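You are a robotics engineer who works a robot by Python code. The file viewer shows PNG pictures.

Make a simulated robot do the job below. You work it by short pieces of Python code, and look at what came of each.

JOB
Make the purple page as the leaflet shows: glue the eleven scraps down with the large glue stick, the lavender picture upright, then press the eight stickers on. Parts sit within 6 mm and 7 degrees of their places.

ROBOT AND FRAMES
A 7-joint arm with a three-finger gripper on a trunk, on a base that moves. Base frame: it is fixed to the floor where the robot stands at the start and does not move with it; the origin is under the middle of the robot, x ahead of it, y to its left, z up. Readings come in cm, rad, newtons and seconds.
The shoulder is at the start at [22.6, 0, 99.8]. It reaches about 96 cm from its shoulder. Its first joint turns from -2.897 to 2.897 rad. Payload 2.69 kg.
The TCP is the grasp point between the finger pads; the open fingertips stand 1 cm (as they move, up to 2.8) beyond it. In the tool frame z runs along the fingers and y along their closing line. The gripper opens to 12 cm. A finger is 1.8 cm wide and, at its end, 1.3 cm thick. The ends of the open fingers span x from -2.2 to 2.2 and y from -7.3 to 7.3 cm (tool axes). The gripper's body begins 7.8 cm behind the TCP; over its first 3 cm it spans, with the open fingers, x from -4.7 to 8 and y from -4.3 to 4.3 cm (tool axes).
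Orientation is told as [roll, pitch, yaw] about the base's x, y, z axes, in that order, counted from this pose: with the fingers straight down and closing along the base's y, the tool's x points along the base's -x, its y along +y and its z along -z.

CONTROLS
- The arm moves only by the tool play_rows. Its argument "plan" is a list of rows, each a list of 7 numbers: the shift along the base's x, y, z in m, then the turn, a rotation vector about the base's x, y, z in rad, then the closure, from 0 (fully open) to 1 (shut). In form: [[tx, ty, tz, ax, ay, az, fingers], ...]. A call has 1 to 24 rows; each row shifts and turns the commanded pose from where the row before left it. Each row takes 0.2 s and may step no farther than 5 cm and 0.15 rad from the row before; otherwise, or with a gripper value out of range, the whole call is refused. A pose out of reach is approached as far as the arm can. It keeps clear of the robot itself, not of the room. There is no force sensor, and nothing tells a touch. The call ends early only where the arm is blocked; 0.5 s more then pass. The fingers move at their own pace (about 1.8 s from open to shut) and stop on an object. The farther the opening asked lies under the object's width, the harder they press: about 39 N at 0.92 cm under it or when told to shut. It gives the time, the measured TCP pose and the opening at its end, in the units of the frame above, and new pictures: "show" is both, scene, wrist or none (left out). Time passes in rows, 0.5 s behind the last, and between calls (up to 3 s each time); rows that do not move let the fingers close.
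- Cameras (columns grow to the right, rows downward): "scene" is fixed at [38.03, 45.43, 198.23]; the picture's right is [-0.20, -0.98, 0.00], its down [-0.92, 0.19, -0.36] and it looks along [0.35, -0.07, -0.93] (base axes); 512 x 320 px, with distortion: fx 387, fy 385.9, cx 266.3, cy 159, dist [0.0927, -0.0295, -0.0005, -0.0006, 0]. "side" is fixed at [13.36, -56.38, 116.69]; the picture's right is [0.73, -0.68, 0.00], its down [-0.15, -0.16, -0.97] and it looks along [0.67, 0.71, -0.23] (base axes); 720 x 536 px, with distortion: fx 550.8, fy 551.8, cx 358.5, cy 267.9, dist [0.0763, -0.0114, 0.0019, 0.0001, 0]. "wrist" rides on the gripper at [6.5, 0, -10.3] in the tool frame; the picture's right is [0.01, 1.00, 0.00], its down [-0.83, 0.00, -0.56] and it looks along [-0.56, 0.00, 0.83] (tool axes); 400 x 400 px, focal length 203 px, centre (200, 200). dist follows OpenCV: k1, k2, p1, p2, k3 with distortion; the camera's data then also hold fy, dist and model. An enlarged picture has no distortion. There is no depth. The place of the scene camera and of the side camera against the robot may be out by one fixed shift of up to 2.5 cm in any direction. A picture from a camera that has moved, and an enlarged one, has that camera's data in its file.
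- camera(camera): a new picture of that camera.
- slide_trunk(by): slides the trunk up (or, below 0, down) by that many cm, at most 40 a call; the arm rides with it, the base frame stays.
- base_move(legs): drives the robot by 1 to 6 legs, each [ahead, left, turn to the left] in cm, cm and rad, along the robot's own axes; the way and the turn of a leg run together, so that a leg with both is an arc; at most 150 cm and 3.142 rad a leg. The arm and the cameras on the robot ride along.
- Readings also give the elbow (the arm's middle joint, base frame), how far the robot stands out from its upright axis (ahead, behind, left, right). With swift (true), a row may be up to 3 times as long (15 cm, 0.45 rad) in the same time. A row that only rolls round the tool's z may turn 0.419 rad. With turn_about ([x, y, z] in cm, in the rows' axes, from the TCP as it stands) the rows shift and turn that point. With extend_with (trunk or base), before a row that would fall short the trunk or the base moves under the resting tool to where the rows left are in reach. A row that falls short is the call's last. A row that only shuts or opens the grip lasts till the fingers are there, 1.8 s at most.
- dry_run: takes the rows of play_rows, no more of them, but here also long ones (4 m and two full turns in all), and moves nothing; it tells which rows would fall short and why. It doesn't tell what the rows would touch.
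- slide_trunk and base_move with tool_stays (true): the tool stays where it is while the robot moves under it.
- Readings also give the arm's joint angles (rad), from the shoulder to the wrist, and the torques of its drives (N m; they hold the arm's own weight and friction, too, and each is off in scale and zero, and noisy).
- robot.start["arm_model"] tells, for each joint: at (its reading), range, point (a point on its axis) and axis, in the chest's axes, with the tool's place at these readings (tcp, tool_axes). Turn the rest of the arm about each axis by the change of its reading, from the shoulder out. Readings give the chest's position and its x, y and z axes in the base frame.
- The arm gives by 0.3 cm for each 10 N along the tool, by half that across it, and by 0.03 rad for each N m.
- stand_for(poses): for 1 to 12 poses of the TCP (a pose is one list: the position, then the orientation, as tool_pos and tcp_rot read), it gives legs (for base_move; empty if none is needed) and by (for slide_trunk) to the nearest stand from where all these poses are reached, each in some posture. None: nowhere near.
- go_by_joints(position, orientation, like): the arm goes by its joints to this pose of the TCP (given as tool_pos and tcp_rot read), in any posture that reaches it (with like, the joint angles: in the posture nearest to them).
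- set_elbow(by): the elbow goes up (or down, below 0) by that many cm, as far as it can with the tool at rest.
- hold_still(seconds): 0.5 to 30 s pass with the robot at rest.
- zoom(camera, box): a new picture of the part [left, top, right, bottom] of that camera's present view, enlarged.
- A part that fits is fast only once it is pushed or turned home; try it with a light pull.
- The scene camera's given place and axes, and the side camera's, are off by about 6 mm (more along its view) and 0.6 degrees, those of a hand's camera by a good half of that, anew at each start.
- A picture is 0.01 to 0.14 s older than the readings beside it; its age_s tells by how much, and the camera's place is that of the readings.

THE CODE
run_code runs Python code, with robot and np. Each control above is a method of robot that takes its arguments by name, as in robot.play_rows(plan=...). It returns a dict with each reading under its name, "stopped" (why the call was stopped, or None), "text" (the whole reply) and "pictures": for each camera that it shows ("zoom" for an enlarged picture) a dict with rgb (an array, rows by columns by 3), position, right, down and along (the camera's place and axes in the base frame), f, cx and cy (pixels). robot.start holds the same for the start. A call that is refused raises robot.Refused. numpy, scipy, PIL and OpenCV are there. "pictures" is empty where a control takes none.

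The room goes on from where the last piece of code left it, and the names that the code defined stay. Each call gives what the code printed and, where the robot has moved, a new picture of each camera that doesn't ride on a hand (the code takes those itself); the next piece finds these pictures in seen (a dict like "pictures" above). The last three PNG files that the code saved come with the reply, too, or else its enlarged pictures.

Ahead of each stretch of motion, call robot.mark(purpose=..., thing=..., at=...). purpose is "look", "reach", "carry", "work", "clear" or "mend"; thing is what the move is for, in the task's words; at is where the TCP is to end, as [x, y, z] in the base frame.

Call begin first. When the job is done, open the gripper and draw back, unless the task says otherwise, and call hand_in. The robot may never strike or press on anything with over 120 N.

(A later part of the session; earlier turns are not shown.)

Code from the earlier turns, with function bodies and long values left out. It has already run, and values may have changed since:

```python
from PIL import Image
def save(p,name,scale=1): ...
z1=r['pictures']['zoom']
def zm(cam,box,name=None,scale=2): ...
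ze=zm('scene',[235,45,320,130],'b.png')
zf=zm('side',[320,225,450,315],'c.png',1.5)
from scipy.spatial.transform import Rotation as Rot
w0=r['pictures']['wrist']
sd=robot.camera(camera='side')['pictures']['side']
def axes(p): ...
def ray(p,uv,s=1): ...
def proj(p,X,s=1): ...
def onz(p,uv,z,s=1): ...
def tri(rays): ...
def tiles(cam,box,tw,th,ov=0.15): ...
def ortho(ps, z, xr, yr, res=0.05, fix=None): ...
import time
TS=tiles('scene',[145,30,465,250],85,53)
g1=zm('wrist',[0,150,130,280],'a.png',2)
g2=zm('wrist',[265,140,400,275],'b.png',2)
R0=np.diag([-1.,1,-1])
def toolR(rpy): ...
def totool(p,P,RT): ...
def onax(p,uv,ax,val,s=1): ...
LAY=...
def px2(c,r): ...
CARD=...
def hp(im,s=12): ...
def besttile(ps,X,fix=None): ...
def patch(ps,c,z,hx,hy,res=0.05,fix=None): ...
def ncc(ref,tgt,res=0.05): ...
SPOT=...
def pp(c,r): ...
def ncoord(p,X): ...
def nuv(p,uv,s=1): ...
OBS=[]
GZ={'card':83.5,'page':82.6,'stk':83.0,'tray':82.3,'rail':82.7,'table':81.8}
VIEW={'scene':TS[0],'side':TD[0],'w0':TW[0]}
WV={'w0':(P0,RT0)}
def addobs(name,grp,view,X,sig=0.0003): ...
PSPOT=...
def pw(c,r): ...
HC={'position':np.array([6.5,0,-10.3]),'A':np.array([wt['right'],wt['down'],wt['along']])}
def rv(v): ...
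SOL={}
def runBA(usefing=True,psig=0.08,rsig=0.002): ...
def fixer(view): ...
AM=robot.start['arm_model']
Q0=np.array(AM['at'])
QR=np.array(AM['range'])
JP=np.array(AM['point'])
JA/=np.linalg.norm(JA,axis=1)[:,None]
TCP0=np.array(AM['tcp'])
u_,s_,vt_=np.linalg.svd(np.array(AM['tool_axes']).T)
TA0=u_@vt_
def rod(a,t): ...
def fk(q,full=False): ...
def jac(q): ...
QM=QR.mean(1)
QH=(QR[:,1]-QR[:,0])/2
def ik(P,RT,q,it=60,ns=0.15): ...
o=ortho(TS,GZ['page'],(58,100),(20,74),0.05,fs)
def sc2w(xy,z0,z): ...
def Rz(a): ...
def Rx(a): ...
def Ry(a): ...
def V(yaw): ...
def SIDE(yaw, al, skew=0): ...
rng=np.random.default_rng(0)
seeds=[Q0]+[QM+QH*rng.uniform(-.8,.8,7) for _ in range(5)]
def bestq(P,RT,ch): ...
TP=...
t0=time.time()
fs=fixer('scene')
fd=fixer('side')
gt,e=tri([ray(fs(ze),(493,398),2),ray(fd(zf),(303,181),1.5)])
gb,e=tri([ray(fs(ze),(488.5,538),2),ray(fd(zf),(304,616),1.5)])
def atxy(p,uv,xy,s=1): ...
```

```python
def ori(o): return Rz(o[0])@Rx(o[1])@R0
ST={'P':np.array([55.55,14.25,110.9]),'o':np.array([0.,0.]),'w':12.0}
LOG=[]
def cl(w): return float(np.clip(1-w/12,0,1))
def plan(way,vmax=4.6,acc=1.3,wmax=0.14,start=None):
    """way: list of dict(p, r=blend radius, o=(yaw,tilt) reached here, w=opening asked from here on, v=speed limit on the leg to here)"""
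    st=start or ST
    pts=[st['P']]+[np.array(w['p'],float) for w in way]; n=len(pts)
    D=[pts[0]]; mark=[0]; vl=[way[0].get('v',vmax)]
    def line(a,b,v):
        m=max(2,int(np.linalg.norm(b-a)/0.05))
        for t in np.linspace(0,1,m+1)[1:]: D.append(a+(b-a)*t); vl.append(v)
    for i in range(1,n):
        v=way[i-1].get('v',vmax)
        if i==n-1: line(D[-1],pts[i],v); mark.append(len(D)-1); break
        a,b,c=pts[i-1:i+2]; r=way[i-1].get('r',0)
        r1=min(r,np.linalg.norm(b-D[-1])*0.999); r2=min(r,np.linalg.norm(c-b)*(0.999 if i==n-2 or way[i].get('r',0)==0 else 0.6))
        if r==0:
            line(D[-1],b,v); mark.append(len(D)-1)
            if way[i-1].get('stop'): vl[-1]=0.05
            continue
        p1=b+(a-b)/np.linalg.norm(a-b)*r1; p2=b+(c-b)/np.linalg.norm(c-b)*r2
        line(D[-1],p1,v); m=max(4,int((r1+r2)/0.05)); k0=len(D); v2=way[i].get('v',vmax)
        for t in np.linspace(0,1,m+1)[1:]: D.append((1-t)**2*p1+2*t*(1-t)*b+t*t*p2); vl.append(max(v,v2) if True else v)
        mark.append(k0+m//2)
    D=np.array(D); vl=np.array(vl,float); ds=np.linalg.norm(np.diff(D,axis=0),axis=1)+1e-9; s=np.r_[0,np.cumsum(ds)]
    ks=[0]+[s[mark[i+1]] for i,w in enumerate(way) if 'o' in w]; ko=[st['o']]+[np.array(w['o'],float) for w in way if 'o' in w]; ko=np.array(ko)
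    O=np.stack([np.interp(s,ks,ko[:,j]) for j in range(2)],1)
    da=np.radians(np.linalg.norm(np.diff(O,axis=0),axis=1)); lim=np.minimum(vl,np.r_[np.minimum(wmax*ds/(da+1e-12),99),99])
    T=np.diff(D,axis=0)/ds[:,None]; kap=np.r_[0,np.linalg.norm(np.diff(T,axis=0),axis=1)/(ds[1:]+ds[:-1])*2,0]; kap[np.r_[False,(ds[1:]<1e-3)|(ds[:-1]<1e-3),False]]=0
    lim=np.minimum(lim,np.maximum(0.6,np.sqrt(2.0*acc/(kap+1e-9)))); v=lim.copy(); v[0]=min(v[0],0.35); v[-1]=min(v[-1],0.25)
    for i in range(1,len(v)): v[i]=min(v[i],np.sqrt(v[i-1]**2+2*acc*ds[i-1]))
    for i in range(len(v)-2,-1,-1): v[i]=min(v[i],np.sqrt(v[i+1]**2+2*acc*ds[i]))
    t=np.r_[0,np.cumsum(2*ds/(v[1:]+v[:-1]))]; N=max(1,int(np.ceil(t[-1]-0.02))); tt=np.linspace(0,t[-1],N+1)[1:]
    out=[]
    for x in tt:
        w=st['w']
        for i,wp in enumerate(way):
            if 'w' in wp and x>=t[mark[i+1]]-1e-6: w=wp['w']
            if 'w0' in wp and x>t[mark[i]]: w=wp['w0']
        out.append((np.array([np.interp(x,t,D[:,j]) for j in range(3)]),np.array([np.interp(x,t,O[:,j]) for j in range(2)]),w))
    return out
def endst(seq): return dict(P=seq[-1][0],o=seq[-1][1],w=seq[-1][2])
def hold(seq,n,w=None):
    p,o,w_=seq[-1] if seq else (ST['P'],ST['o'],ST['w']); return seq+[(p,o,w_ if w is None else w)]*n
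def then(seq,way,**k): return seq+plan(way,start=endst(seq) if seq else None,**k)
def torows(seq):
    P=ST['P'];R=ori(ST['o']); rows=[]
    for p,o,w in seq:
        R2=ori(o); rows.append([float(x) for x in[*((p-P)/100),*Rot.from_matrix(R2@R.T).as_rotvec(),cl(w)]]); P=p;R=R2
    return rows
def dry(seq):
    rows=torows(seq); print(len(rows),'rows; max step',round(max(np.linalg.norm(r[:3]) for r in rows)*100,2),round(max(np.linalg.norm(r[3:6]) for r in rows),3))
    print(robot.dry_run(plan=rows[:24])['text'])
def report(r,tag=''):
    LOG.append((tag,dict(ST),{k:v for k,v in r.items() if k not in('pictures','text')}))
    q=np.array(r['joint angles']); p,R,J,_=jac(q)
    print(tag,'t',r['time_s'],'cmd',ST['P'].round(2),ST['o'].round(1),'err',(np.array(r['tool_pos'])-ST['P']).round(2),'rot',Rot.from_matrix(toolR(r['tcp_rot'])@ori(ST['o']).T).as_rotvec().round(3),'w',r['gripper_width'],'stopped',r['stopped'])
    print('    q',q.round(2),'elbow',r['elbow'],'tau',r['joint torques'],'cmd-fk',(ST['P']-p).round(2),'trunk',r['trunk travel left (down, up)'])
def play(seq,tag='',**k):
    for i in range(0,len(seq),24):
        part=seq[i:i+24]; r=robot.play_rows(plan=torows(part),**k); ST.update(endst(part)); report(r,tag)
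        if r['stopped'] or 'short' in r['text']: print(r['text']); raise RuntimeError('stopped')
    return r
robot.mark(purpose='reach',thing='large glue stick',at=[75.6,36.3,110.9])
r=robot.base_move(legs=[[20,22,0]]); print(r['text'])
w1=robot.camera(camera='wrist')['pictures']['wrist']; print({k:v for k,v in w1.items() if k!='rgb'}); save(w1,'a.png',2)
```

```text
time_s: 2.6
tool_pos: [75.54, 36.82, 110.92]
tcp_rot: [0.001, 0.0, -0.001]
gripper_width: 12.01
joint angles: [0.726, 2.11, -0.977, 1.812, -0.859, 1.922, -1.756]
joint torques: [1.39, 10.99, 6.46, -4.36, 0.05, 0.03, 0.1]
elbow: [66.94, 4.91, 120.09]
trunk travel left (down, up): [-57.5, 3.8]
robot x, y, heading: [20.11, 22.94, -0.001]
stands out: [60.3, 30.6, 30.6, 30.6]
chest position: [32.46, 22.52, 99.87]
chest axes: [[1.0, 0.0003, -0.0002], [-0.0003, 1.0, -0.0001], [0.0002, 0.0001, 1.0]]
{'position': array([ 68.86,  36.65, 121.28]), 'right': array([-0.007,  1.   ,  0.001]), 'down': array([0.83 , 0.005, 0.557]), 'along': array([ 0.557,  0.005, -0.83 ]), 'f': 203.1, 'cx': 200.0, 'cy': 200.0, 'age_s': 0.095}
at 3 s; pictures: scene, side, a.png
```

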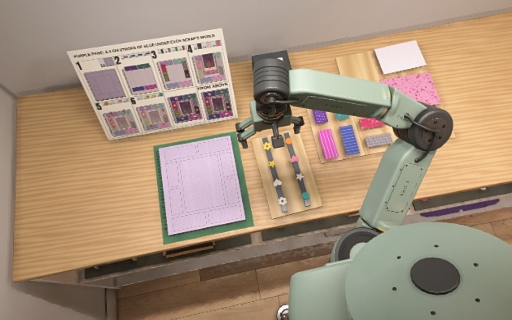

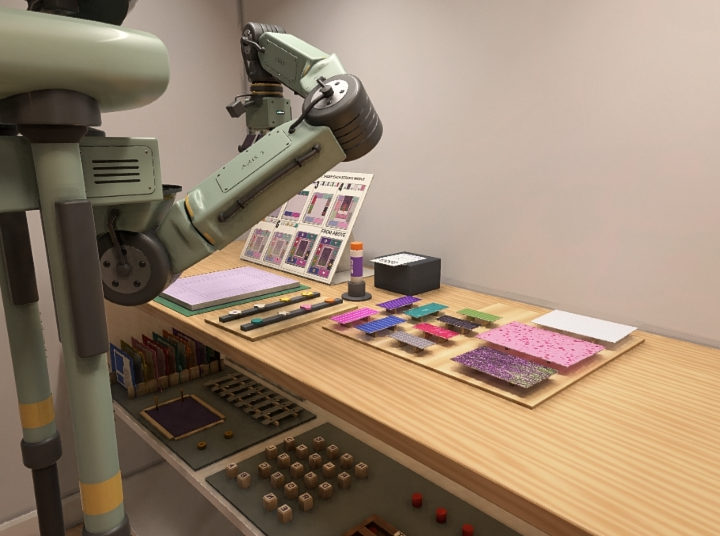

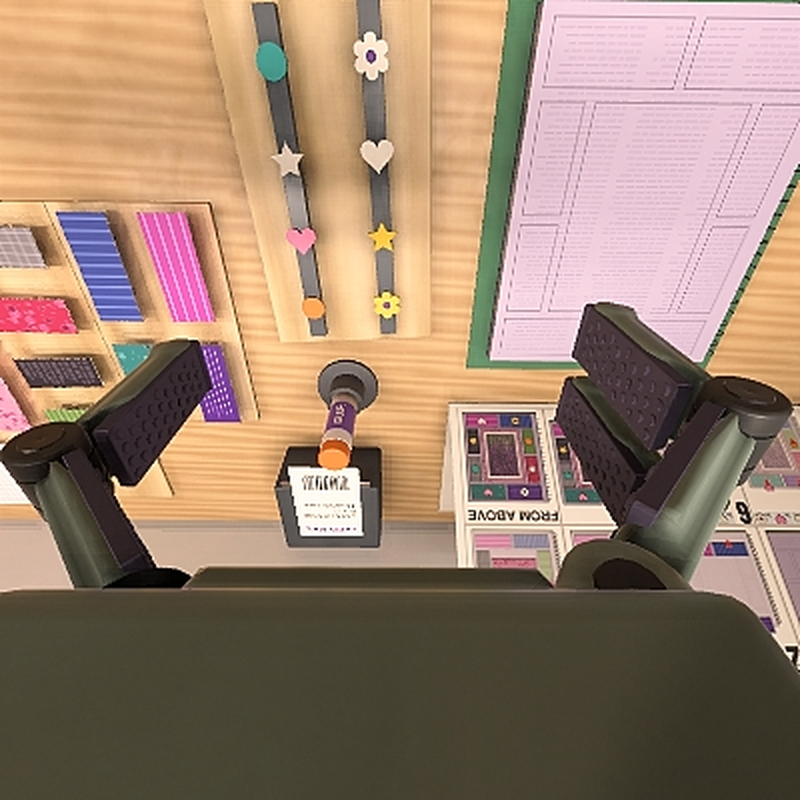

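```python
HC['A']=axes(w0)@R0; u_,s_,vt_=np.linalg.svd(HC['A']); HC['A']=u_@vt_
def pose_of(p):
    RT=axes(p).T@HC['A']; u_,s_,vt_=np.linalg.svd(RT); RT=u_@vt_
    return np.array(p['position'])-RT@HC['position'],RT
WV['w0']=pose_of(w0)
def wfix(P,RT):
    def f(p):
        q=dict(p); q['position']=P+RT@SOL['hp']; q['right'],q['down'],q['along']=SOL['hA']@RT.T; return q
    return f
# all spots, each defined by its ray in the scene camera
SP={}
def addspot(name,grp,xy,z0,hs,owner=None):
    SP[name]=dict(grp=grp,n=ncoord(VIEW['scene'],[*xy,z0]),hs=hs,owner=owner)
    if not any(o[0]==name and o[1]=='scene' for o in OBS): addobs(name,grp,'scene',[*xy,z0])
own=['purple','purple','teal','teal','teal','red','red','black','black','pink','pink','pink','pink','pink','lav','lav','lav']
for k,c in enumerate(SPOT): addspot(f'c{k}','card',c,84.5,1.4,own[k])
for k,c in enumerate(PSPOT): addspot(f'p{k}','page',c,83.6,1.3,'page')
for k,a in enumerate([(140,280),(520,280),(140,457),(520,457),(140,634),(520,634),(255,370),(390,370),(255,545),(390,545)]): addspot(f'q{k}','page',pp(*a),83.6,1.3,'page')
for k,a in {'yflower':(771.5,299),'orange':(916.5,293),'wflower':(788.5,674),'tealdot':(933.5,667),'ystar':(778,425),'wstar':(928,543.5),'wheart':(783,551),'pheart':(922.5,419)}.items(): addspot('s_'+k,'stk',pp(*a),83.6,1.5,k)
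GONE=set()
def spotX(sp):
    o=SOL['C']['scene']; d=SOL['A']['scene'].T@np.r_[sp['n'],1]; return o+d*(GZ[sp['grp']]-o[2])/d[2]
def wtiles(box=(0,0,400,285),t=160): return tiles('wrist',box,t,t,0.25)
def matchspots(T,fix,search=0.9,thr=0.7,names=None):
    out=[]; fs=fixer('scene'); full=fix(w0)
    for n,sp in SP.items():
        if sp['owner'] in GONE or (names and n not in names): continue
        X=spotX(sp); 
        if (X-full['position'])@full['along']<3: continue
        uv=proj(full,X)
        if not(8<uv[0]<392 and 8<uv[1]<280): continue
        h=sp['hs']; ref=patch(TS,X[:2],X[2],h,h,fix=fs); tg=patch(T,X[:2],X[2],h+search,h+search,fix=fix)
        d,s=ncc(ref,tg)
        if s>thr: out.append((n,X,ncoord(full,X+[*d,0]),s,d))
    return out
def addview(name,T,**k):
    WV[name]=pose_of(T[0]); m=matchspots(T,wfix(*WV[name]),**k)
    for n,X,xy,s,d in m:
        dist=np.linalg.norm(X-T[0]['position']); OBS.append((n,name,xy,(0.025 if n[0]!='s' else 0.05)/dist))
    print(name,len(m),[(n,round(s,2),d.round(2).tolist()) for n,X,xy,s,d in m])
runBA()
T1=wtiles(); addview('w1',T1); runBA()
```

```text
scene [-0.886 -0.426 -0.806] [0.288 0.183 0.19 ] side [-1.776 -0.831  0.23 ] [-0.003  0.144  0.03 ]
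hand [ 0.082  0.346 -0.372] [0.089 0.078 0.128] [-0.074 -0.28  -0.111]
{'card': (np.float64(84.07), np.float64(0.3)), 'page': (np.float64(83.36), np.float64(0.31)), 'stk': (np.float64(83.84), np.float64(0.3)), 'tray': (np.float64(82.26), np.float64(0.31)), 'rail': (np.float64(83.42), np.float64(0.3)), 'table': (np.float64(81.8), np.float64(5.0))}
scene rms 0.2 44 
side rms 0.22 44 
w0 rms 0.24 21 [ 0.003  0.002  0.001  0.    -0.001  0.   ]
worst [('orange', 'side', array([-0.9, -0.4])), ('t1', 'side', array([-0.2,  0.8])), ('orange', 'w0', array([-0.3,  0.6])), ('t4', 'w0', array([-0.4,  0.6]))]
w1 26 [('c0', 0.92, [0.09, 0.12]), ('c5', 0.88, [0.1, 0.05]), ('c7', 0.85, [0.09, 0.07]), ('c8', 0.9, [0.12, 0.06]), ('p1', 0.96, [0.03, 0.17]), ('p2', 0.89, [0.01, 0.21]), ('p3', 0.97, [0.02, 0.16]), ('p4', 0.96, [0.01, 0.15]), ('p9', 0.95, [0.0, 0.19]), ('p10', 0.99, [-0.02, 0.18]), ('p11', 0.94, [-0.0, 0.16]), ('p13', 0.71, [0.85, 0.15]), ('q0', 0.93, [0.01, 0.22]), ('q1', 0.71, [0.03, 0.19]), ('q2', 0.93, [-0.01, 0.21]), ('q6', 0.95, [0.02, 0.19]), ('q7', 0.95, [0.03, 0.17]), ('q8', 0.91, [0.0, 0.18]), ('q9', 0.96, [0.02, 0.16]), ('s_yflower', 0.96, [0.07, 0.1]), ('s_orange', 0.92, [0.1, 0.13]), ('s_wflower', 0.88, [0.01, 0.06]), ('s_ystar', 0.94, [0.08, 0.08]), ('s_wstar', 0.89, [0.04, 0.11]), ('s_wheart', 0.9, [0.02, 0.09]), ('s_pheart', 0.85, [0.1, 0.1])]
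scene [-0.689 -0.402 -0.42 ] [0.323 0.316 0.253] side [-1.72  -1.018  0.233] [0.01  0.143 0.115]
hand [ 0.085  0.339 -0.368] [0.087 0.073 0.127] [-0.093 -0.297 -0.134]
{'card': (np.float64(84.03), np.float64(0.2)), 'page': (np.float64(83.32), np.float64(0.2)), 'stk': (np.float64(83.79), np.float64(0.2)), 'tray': (np.float64(82.22), np.float64(0.21)), 'rail': (np.float64(83.38), np.float64(0.2)), 'table': (np.float64(81.8), np.float64(5.0))}
scene rms 2.19 61 
side rms 0.24 44 
w0 rms 0.25 21 [ 0.005  0.02   0.04   0.    -0.001  0.001]
w1 rms 0.26 26 [-0.001 -0.018 -0.039 -0.    -0.    -0.001]
worst [('p13', 'scene', array([ -2.7, -23.9])), ('p13', 'w1', array([-0.6, -1.1])), ('orange', 'side', array([-0.9, -0.3])), ('t1', 'side', array([-0.3,  0.8]))]
at 3 s; pictures: 083_zoom.png, 084_zoom.png, 085_zoom.png
```

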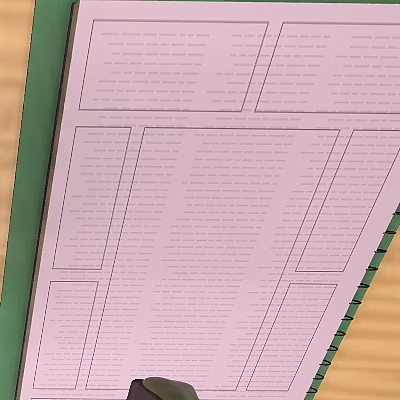

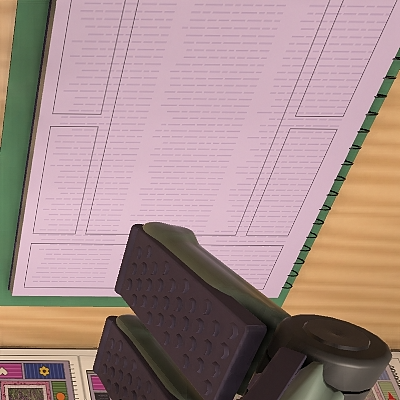

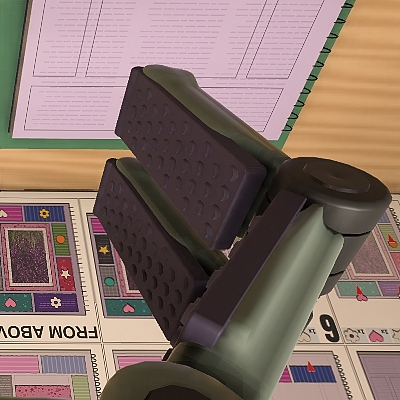

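```python
OBS[:]=[o for o in OBS if not(o[0]=='p13' and o[1]=='w1')]
for k in ['p5','p6','p7','p8','p12','p13']: SP.pop(k)   # these patches hold the page's edge
PCN=[ncoord(VIEW['scene'],[*pp(*a),83.6]) for a in[(94,176),(554,177),(551,738),(91,737)]]
def scw(n,z):
    o=SOL['C']['scene']; d=SOL['A']['scene'].T@np.r_[n,1]; return o+d*(z-o[2])/d[2]
runBA()
pc=np.array([scw(n,GZ['page']) for n in PCN]); print(pc,np.linalg.norm(pc-np.roll(pc,1,0),axis=1))
def glue_xyz():
    return tri([ray(fixer('scene')(ze),(493,398),2),ray(fixer('side')(zf),(303,181),1.5)])[0]
gt=glue_xyz(); print(gt, WV['w1'][0])
ST['P']=np.array([75.45,36.72,110.95])
hov=[gt[0],gt[1],99.5]
seq=plan([dict(p=[gt[0],gt[1],105],r=7,w0=5.5),dict(p=hov)])
dry(seq)
robot.mark(purpose='reach',thing='large glue stick',at=[float(x) for x in hov])
r=play(seq,'glue hover')
T2=wtiles(); addview('w2',T2); runBA(); print(WV['w2'][0],glue_xyz())
w2=robot.camera(camera='wrist')['pictures']['wrist']; save(w2,'a.png',2)
z2w=zm('wrist',[130,130,270,270],'b.png',2)
z2s=zm('side',[310,185,430,274],'c.png',1.5)
```

```text
scene [-0.81  -0.457 -0.465] [0.343 0.256 0.259] side [-1.739 -1.001  0.24 ] [0.004 0.139 0.104]
hand [ 0.085  0.342 -0.368] [0.087 0.073 0.127] [-0.087 -0.298 -0.127]
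{'card': (np.float64(84.04), np.float64(0.2)), 'page': (np.float64(83.33), np.float64(0.2)), 'stk': (np.float64(83.8), np.float64(0.2)), 'tray': (np.float64(82.22), np.float64(0.21)), 'rail': (np.float64(83.39), np.float64(0.2)), 'table': (np.float64(81.8), np.float64(5.0))}
scene rms 0.21 60 
side rms 0.24 44 
w0 rms 0.25 21 [ 0.002  0.017  0.039  0.    -0.001  0.001]
w1 rms 0.18 25 [ 0.001 -0.015 -0.039 -0.    -0.    -0.001]
worst [('orange', 'side', array([-0.8, -0.3])), ('t1', 'side', array([-0.2,  0.8])), ('t4', 'w0', array([-0.5,  0.6])), ('orange', 'w0', array([-0.3,  0.6]))]
[[89.637 69.705 83.325]
 [89.628 46.76  83.325]
 [61.705 46.786 83.325]
 [61.68  69.756 83.325]] [27.957 22.945 27.923 22.971]
[93.953 31.275 94.338] [ 75.361  36.674 110.981]
9 rows; max step 4.26 0.0
every row is in reach
glue hover t 4.8 cmd [93.95 31.27 99.5 ] [0. 0.] err [-0.03  0.2   0.15] rot [0.001 0.    0.001] w 5.49 stopped None
    q [ 0.64  1.89 -1.29  1.51 -1.25  1.85 -2.18] elbow [71.77, 4.84, 111.99] tau [1.46, 16.78, 8.28, -2.74, 0.02, -0.04, 0.08] cmd-fk [32.52 22.38 99.65] trunk [-57.5, 3.8]
w2 4 [('c0', 0.93, [0.02, -0.02]), ('c1', 0.87, [0.05, -0.02]), ('c2', 0.9, [0.02, -0.06]), ('q1', 0.79, [0.09, -0.06])]
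scene [-0.803 -0.446 -0.381] [0.355 0.262 0.215] side [-1.84  -1.048  0.22 ] [0.004 0.138 0.06 ]
hand [ 0.083  0.34  -0.369] [0.087 0.072 0.127] [-0.106 -0.285 -0.105]
{'card': (np.float64(83.99), np.float64(0.16)), 'page': (np.float64(83.27), np.float64(0.16)), 'stk': (np.float64(83.75), np.float64(0.16)), 'tray': (np.float64(82.17), np.float64(0.17)), 'rail': (np.float64(83.34), np.float64(0.17)), 'table': (np.float64(81.8), np.float64(5.0))}
scene rms 0.22 60 
side rms 0.24 44 
w0 rms 0.24 21 [-0.005  0.005  0.032 -0.    -0.001  0.001]
w1 rms 0.19 25 [ 0.025 -0.022 -0.049 -0.    -0.    -0.001]
w2 rms 0.13 4 [-0.016  0.018  0.015  0.001  0.     0.001]
worst [('orange', 'side', array([-0.8, -0.3])), ('t1', 'side', array([-0.2,  0.8])), ('orange', 'w0', array([-0.2,  0.6])), ('tealdot', 'side', array([-0.6, -0. ]))]
[93.903 31.245 99.536] [94.    31.25  94.297]
at 5 s; pictures: scene, side, a.png, b.png, c.png
```

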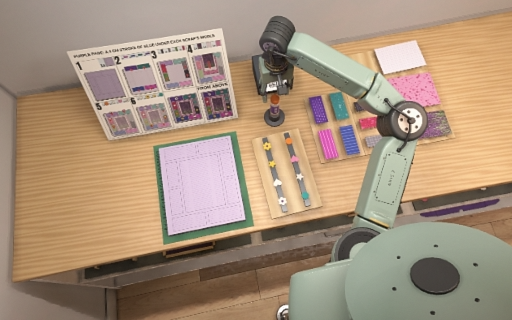

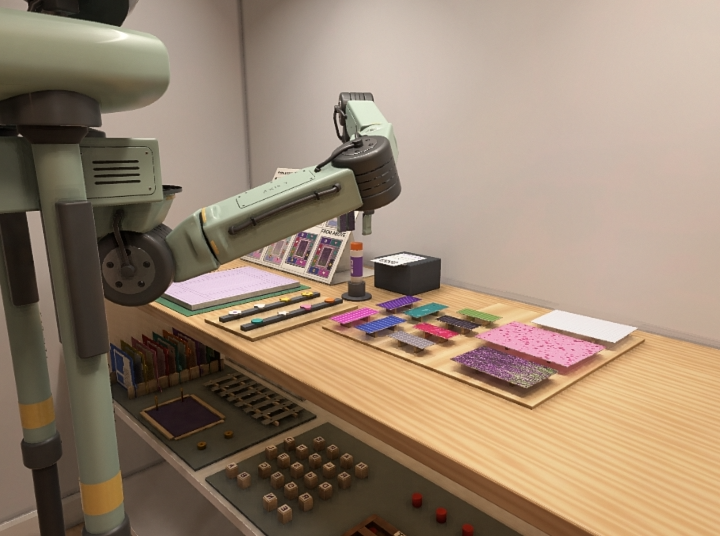

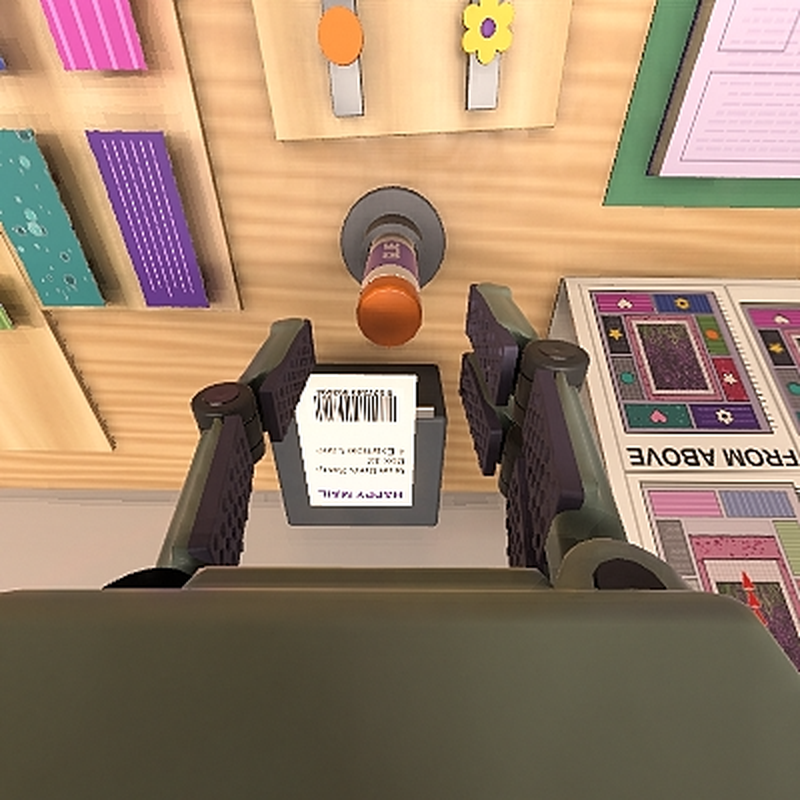

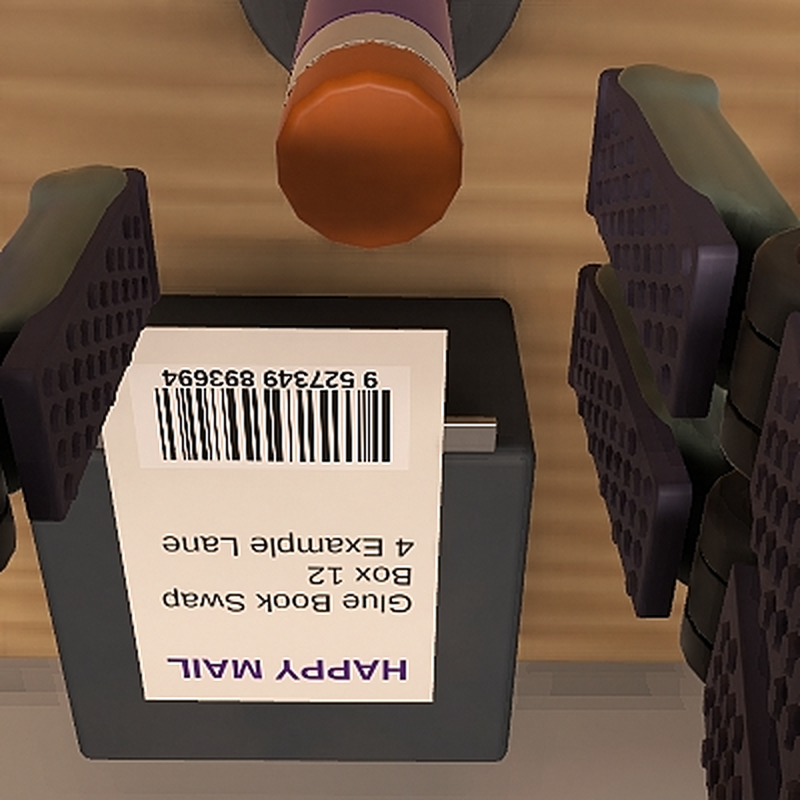

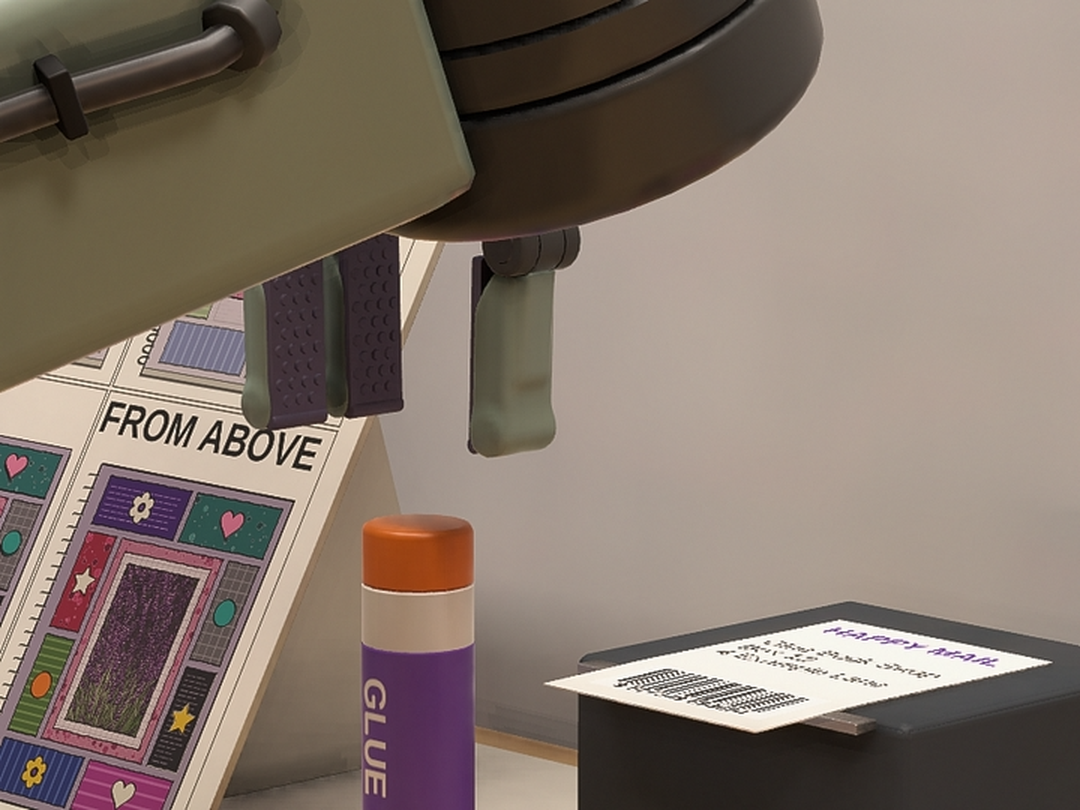

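```python
def tcam(p):
    q=dict(p); q['position']=SOL['hp']; q['right'],q['down'],q['along']=SOL['hA']; return q
a=tcam(z2w)
for nm,uv,y in [('th+',(143,170),-2.745),('th-',(159,298),-2.745),('f1+',(603,69),2.745),('f1-',(587,210),2.745),('f2+',(585,266),2.745),('f2-',(569,382),2.745)]:
    print(nm,onax(a,uv,1,y,2))
P,RT=WV['w2']; fd=fixer('side')
for nm,uv,t in [('f1+',(272,430),(2.2,2.745)),('f1-',(328,421),(.4,2.745)),('f2+',(347,418),(-.4,2.745)),('f2-',(404,410),(-2.2,2.745)),('th+',(471,454),(.9,-2.745))]:
    xy=(P+RT@[*t,2.5])[:2]; X=atxy(fd(z2s),uv,xy,1.5); print(nm,RT.T@(X-P))
print('glue top by wrist',onz(wfix(P,RT)(z2w),(369.5,160),94.2,2))
for nm,p,uv,y in [('th tip+',g1,(610,124),-6),('th tip-',g1,(654,272),-6),('f1 tip+',g2,(166,72),6),('f1 tip-',g2,(125,222),6),('f2 tip+',g2,(104,290),6),('f2 tip-',g2,(73,418),6)]:
    print(nm,onax(tcam(p),uv,1,y,2))
```

```text
th+ [ 0.918 -2.745  2.679]
th- [-0.869 -2.745  2.677]
f1+ [2.228 2.745 2.604]
f1- [0.419 2.745 2.675]
f2+ [-0.223  2.745  2.4  ]
f2- [-2.145  2.745  2.662]
f1+ [2.277 2.813 2.918]
f1- [0.44  2.781 2.898]
f2+ [-0.273  2.86   2.912]
f2- [-2.156  2.786  2.911]
th+ [ 0.827 -2.814  2.994]
glue top by wrist [93.935 31.213 94.2  ]
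th tip+ [ 0.876 -6.     1.068]
th tip- [-0.929 -6.     1.063]
f1 tip+ [2.137 6.    1.075]
f1 tip- [0.424 6.    1.07 ]
f2 tip+ [-0.478  6.     1.125]
f2 tip- [-2.232  6.     1.022]
at 5 s; pictures: none, as the robot has not moved
```

```python
GLUE=np.array([94.01,31.26,92.6])
robot.mark(purpose='reach',thing='large glue stick',at=GLUE.tolist())
seq=plan([dict(p=GLUE,v=2.5,w0=4.4)])
seq=hold(seq,1,1.8)
r=play(seq,'glue grip')
zg=zm('side',[310,220,430,309],'a.png',1.5)
print(pose_of(robot.camera(camera='wrist')['pictures']['wrist'])[0])
```

```text
glue grip t 6.9 cmd [94.01 31.26 92.6 ] [0. 0.] err [0.03 0.17 0.03] rot [0.001 0.    0.001] w 2.73 stopped None
    q [ 0.67  1.8  -1.36  1.62 -1.33  1.76 -2.14] elbow [72.15, 3.74, 108.7] tau [1.07, 17.22, 8.97, -1.77, 0.04, 0.05, 0.05] cmd-fk [32.54 22.4  99.7 ] trunk [-57.5, 3.8]
[93.914 31.247 92.566]
at 7 s; pictures: scene, side, a.png
```

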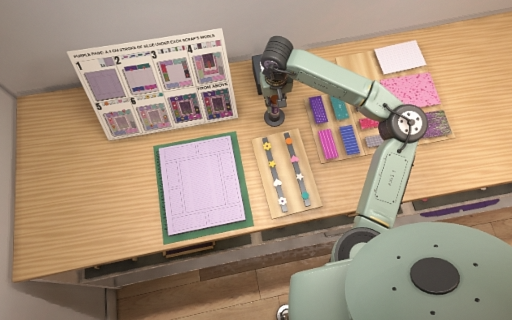

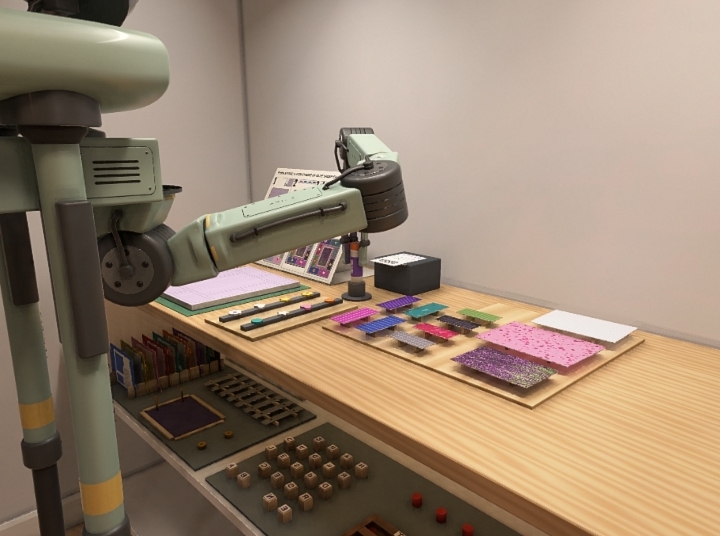

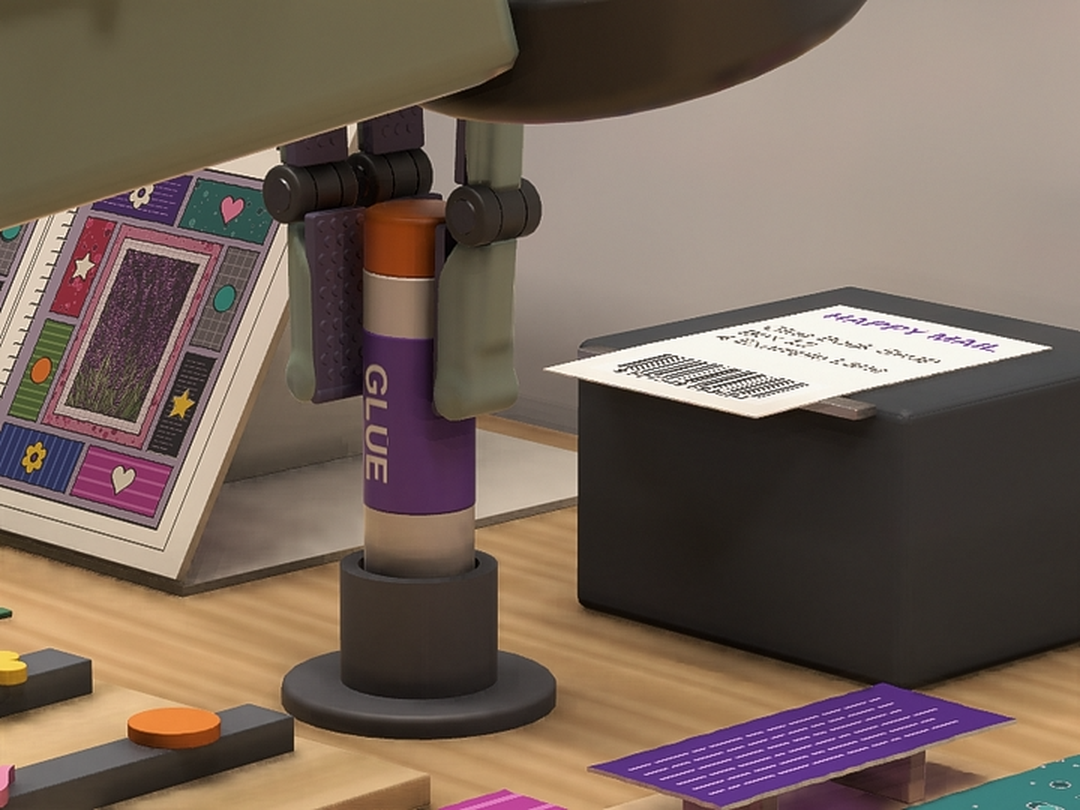

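```python
def pageframe():
    pc=np.array([scw(n,GZ['page']) for n in PCN]); c=pc.mean(0)
    ev=(pc[2]+pc[3]-pc[0]-pc[1]); ev/=np.linalg.norm(ev); eu=(pc[1]+pc[2]-pc[0]-pc[3]); eu/=np.linalg.norm(eu)
    yaw=np.degrees(np.arctan2(-ev[1],-ev[0])+np.arctan2(eu[0],-eu[1]))/2
    return c,yaw
def pg(u,v,dz=0):
    c,yaw=pageframe(); return c+Rz(yaw)@np.array([-(v-14),-(u-11.5),dz])
print(pageframe())
for k,(u,v,w,h) in LAY.items(): print(k,pg(u,v))
a=pg(17.1+2.3,2.8); hov=[a[0],a[1],95.0]
seq=plan([dict(p=[GLUE[0],GLUE[1],98.6],r=2,v=2.2),dict(p=[a[0],a[1],98.0],r=2.5),dict(p=hov,v=2)])
dry(seq)
robot.mark(purpose='carry',thing='large glue stick',at=[float(x) for x in hov])
r=play(seq,'glue over page')
T3=wtiles(); addview('w3',T3); runBA(); print(WV['w3'][0])
w3=robot.camera(camera='wrist')['pictures']['wrist']; save(w3,'a.png',2)
z3s=zm('side',[240,215,360,304],'b.png',1.5)
```

```text
(array([75.712, 58.273, 83.271]), np.float64(-0.0749144425859687))
purple [86.919 63.258 83.271]
teal [86.905 52.658 83.271]
blue [64.519 63.288 83.271]
magenta [64.505 52.688 83.271]
red [80.123 66.467 83.271]
green [71.323 66.479 83.271]
grey [80.101 49.467 83.271]
black [71.301 49.479 83.271]
pink [75.712 57.973 83.271]
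white [75.712 57.973 83.271]
lav [75.712 57.973 83.271]
11 rows; max step 4.38 0.0
every row is in reach
glue over page t 9.6 cmd [86.9  50.36 95.  ] [0. 0.] err [0.09 0.22 0.19] rot [0.001 0.    0.001] w 2.73 stopped None
    q [ 0.27  1.89 -1.39  1.57 -1.25  1.74 -1.78] elbow [76.32, 16.25, 111.85] tau [1.52, 16.97, 8.53, -2.51, -0.05, 0.02, 0.01] cmd-fk [32.52 22.28 99.6 ] trunk [-57.5, 3.8]
w3 6 [('p0', 0.94, [-0.2, 0.0]), ('p1', 0.86, [-0.21, -0.0]), ('p2', 0.95, [-0.2, 0.02]), ('q0', 0.99, [-0.18, 0.03]), ('q6', 0.92, [-0.19, 0.02]), ('q7', 0.92, [-0.19, 0.0])]
scene [-0.796 -0.504 -0.47 ] [0.345 0.279 0.301] side [-1.674 -1.049  0.225] [0.008 0.142 0.151]
hand [ 0.079  0.329 -0.372] [0.087 0.072 0.127] [-0.103 -0.272 -0.195]
{'card': (np.float64(84.03), np.float64(0.15)), 'page': (np.float64(83.32), np.float64(0.15)), 'stk': (np.float64(83.79), np.float64(0.15)), 'tray': (np.float64(82.22), np.float64(0.16)), 'rail': (np.float64(83.38), np.float64(0.16)), 'table': (np.float64(81.8), np.float64(5.0))}
scene rms 0.22 60 
side rms 0.24 44 
w0 rms 0.24 21 [ 0.    -0.004  0.036 -0.    -0.001  0.001]
w1 rms 0.2 25 [-0.016 -0.03  -0.047 -0.    -0.    -0.001]
w2 rms 0.11 4 [-0.073  0.037  0.023  0.001  0.001  0.001]
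w3 rms 0.12 6 [ 0.101 -0.001 -0.013 -0.    -0.001  0.   ]
worst [('orange', 'side', array([-0.9, -0.3])), ('t1', 'side', array([-0.2,  0.8])), ('tealdot', 'side', array([-0.6, -0. ])), ('orange', 'w0', array([-0.3,  0.6]))]
[86.654 50.392 95.14 ]
at 10 s; pictures: scene, side, a.png, b.png
```

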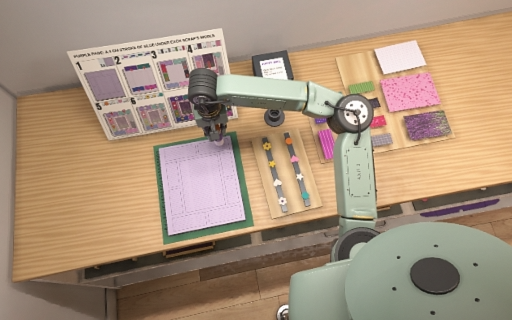

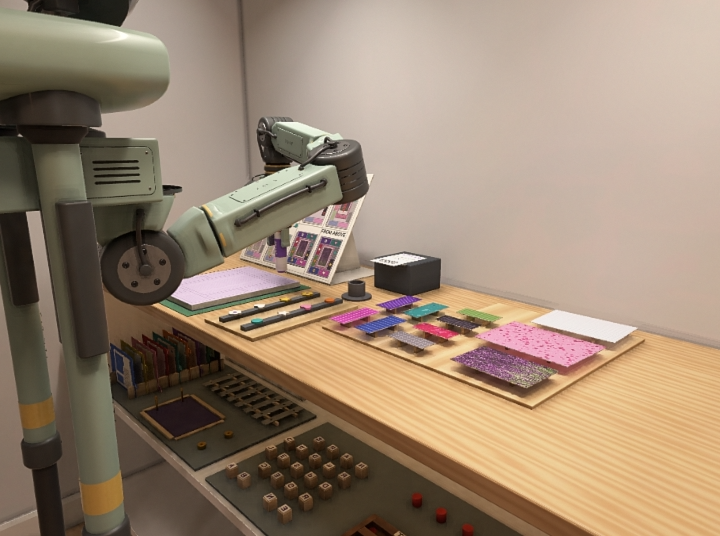

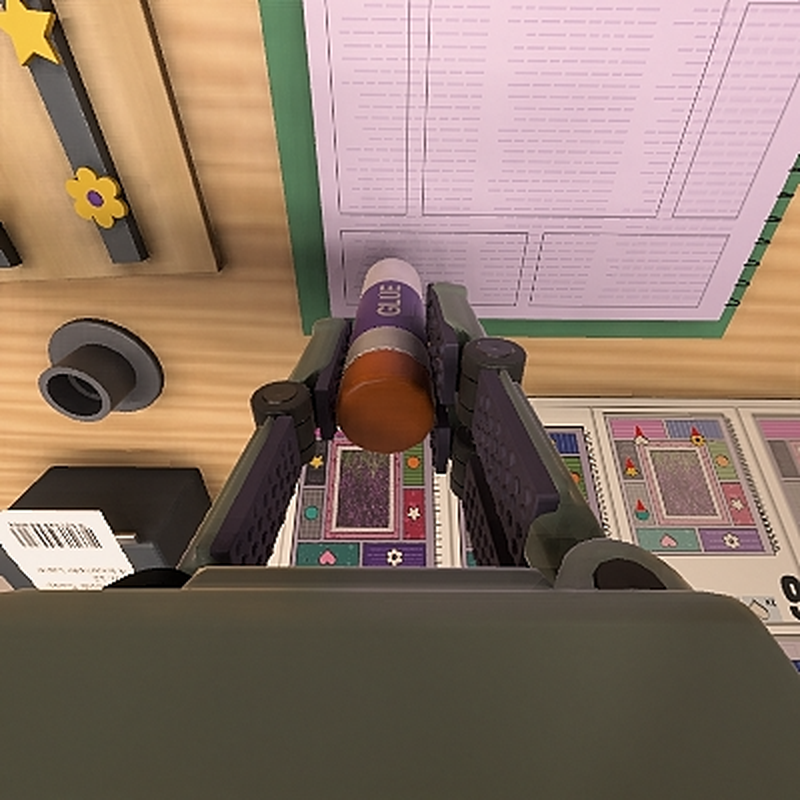

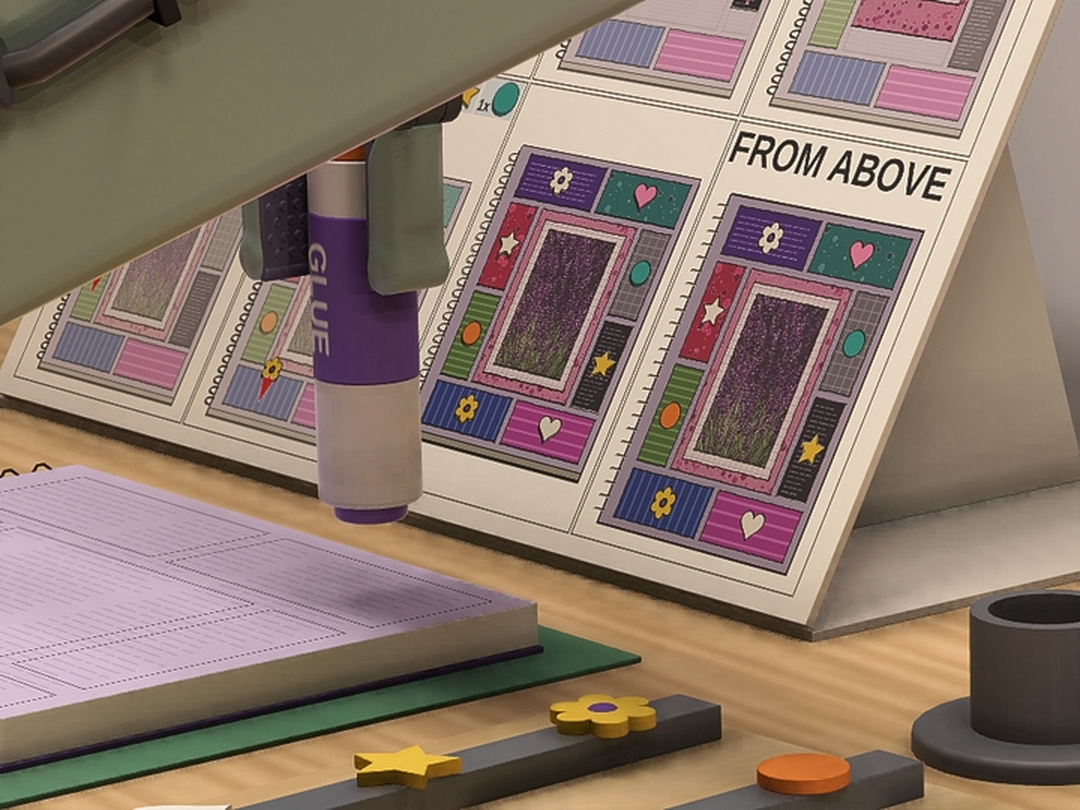

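```python
fd=fixer('side')
def viewpose(v):
    RT=SOL['A'][v].T@SOL['hA']; return SOL['C'][v]-RT@SOL['hp'],RT
P,RT=viewpose('w3'); print(P)
for nm,uv in [('tipL',(335,514)),('tipR',(409,514)),('tube bottom L',(320,496)),('tube bottom R',(423,496))]: print(nm,atxy(fd(z3s),uv,P[:2],1.5))
# front rim of the tip: 1 cm nearer to the camera
d=P[:2]-SOL['C']['side'][:2]; d/=np.linalg.norm(d)
print('tip front',atxy(fd(z3s),(372,524),P[:2]-d*0.95,1.5))
print('band front',atxy(fd(z3s),(368,385),P[:2]-d*1.4,1.5))
d=GLUE[:2]-SOL['C']['side'][:2]; d/=np.linalg.norm(d)
print('band front in holder',atxy(fd(zg),(420,514),GLUE[:2]-d*1.4,1.5))
print('page corner',atxy(fd(z3s),(537,603),pg(23,0)[:2],1.5))
zz=zm('side',[262,258,302,288],'a.png',1.5)
```

```text
[86.755 50.391 95.127]
tipL [85.954 50.94  85.635]
tipR [87.57  49.814 85.564]
tube bottom L [85.638 51.152 86.147]
tube bottom R [87.886 49.586 86.05 ]
tip front [86.215 49.61  85.55 ]
band front [85.976 49.228 89.441]
band front in holder [92.995 30.291 86.922]
page corner [89.521 46.809 83.307]
at 10 s; pictures: a.png
```

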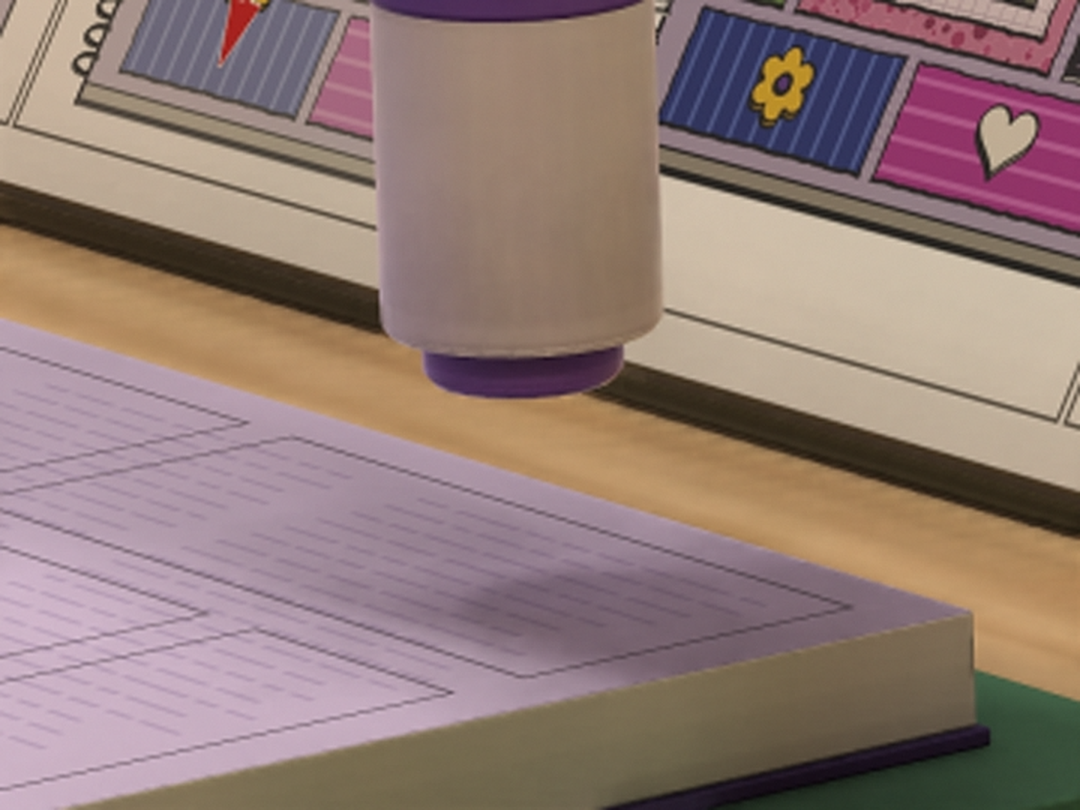

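```python
OFF=np.array([-0.1,0,0])
ZG=92.55
def gp(u,v,z): a=pg(u,v)-OFF; return np.array([a[0],a[1],z])
def force(i=-1,j=-2):
    a=LOG[i][2];b=LOG[j][2]; q=np.array(a['joint angles']); J=jac(q)[2][:3]/100
    d=np.array(a['joint torques'])-np.array(b['joint torques']); sg=np.array([.4,.4,.4,.3,.08,.08,.08])
    return -np.linalg.lstsq(J.T/sg[:,None],d/sg,rcond=None)[0]
robot.mark(purpose='work',thing='glue stroke for the teal scrap',at=gp(17.1-2.2,2.8,ZG).tolist())
seq=plan([dict(p=gp(17.1+2.2,2.8,ZG+0.7),v=1.5),dict(p=gp(17.1+2.2,2.8,ZG),v=0.4)])
r=play(seq,'touch'); print('F',force())
za=zm('side',[240,235,330,302],'a.png',1.5)
```

```text
touch t 10.6 cmd [86.92 50.44 92.55] [0. 0.] err [-0.19  0.14  0.45] rot [ 0.003 -0.002  0.001] w 2.73 stopped None
    q [ 0.28  1.86 -1.42  1.6  -1.27  1.71 -1.78] elbow [76.68, 16.2, 110.53] tau [1.41, 14.33, 6.25, -2.55, -0.27, 0.01, 0.05] cmd-fk [32.49 22.35 99.3 ] trunk [-57.5, 3.8]
F [-0.987 -0.001  6.495]
at 11 s; pictures: scene, side, a.png
```

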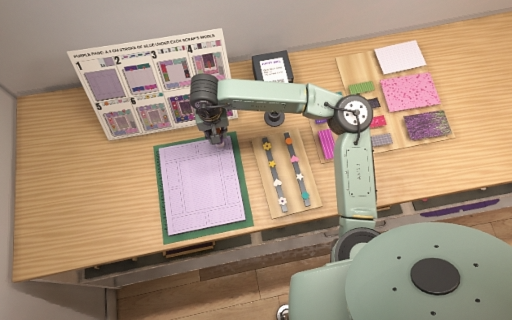

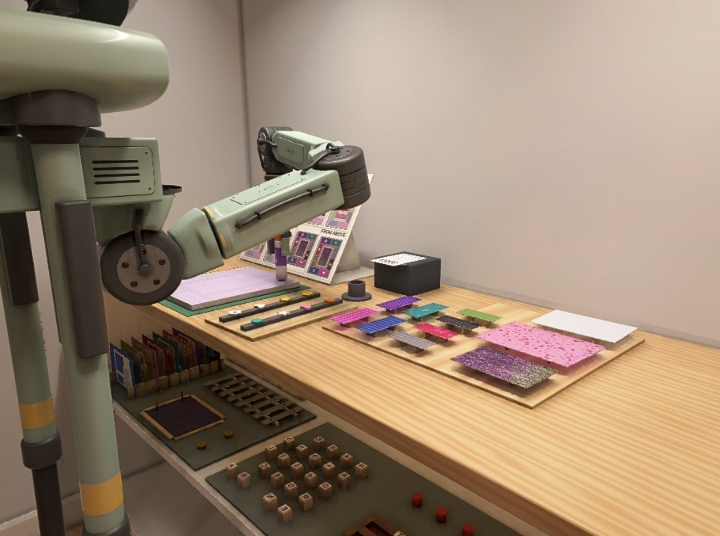

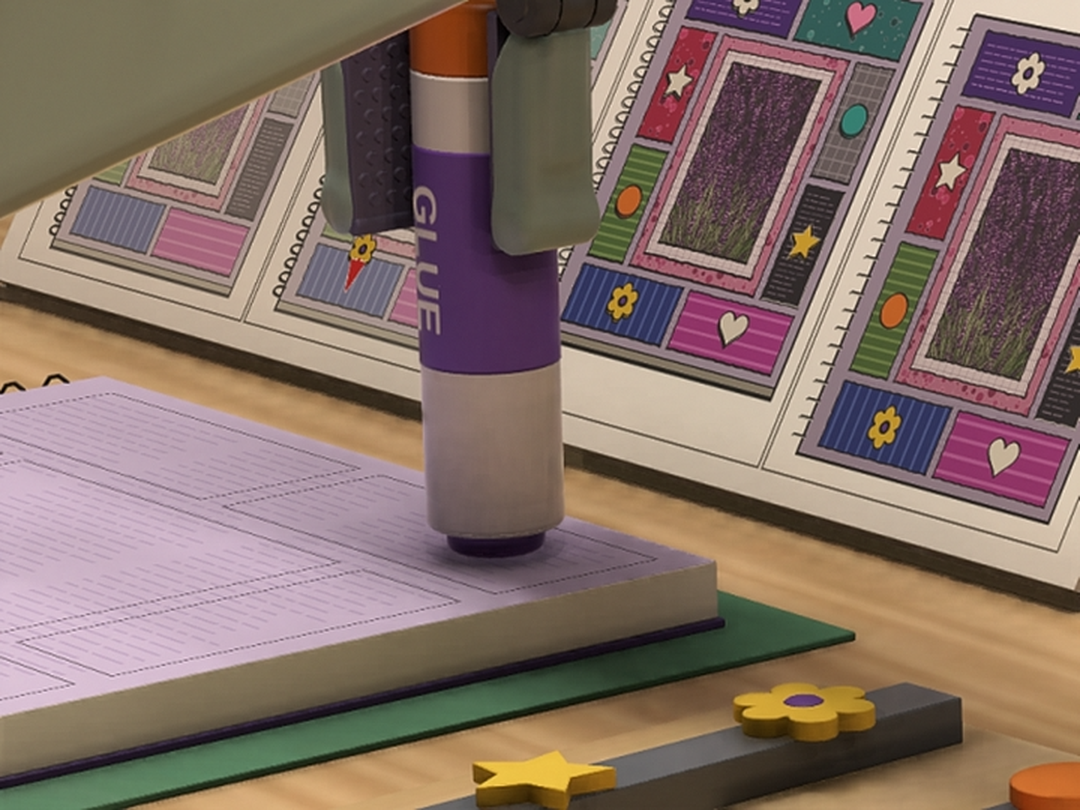

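```python
seq=plan([dict(p=gp(17.1-2.4,2.8,ZG),v=0.7)])
seq=then(seq,[dict(p=gp(17.1-2.4,2.8,ZG+1.6),r=1.0,v=1.2),dict(p=gp(6.5+2.2,2.8,ZG+1.6),r=0.8),dict(p=gp(6.5+2.2,2.8,ZG+0.9),v=1)])
r=play(seq,'stroke teal')
za=zm('side',[225,240,325,314],'a.png',1.5)
zb=zm('wrist',[80,40,240,200],'b.png',2)
zc=zm('scene',[160,125,245,178],'c.png',2)
```

```text
stroke teal t 13.6 cmd [86.91 61.04 93.45] [0. 0.] err [0.07 0.03 0.05] rot [0.001 0.    0.001] w 2.73 stopped None
    q [-0.03  1.87 -1.48  1.31 -1.3   1.72 -1.77] elbow [76.63, 27.07, 110.6] tau [1.57, 19.43, 8.65, -2.09, 0.08, 0.07, 0.01] cmd-fk [32.47 22.43 99.63] trunk [-57.5, 3.8]
at 14 s; pictures: scene, side, a.png, b.png, c.png
```

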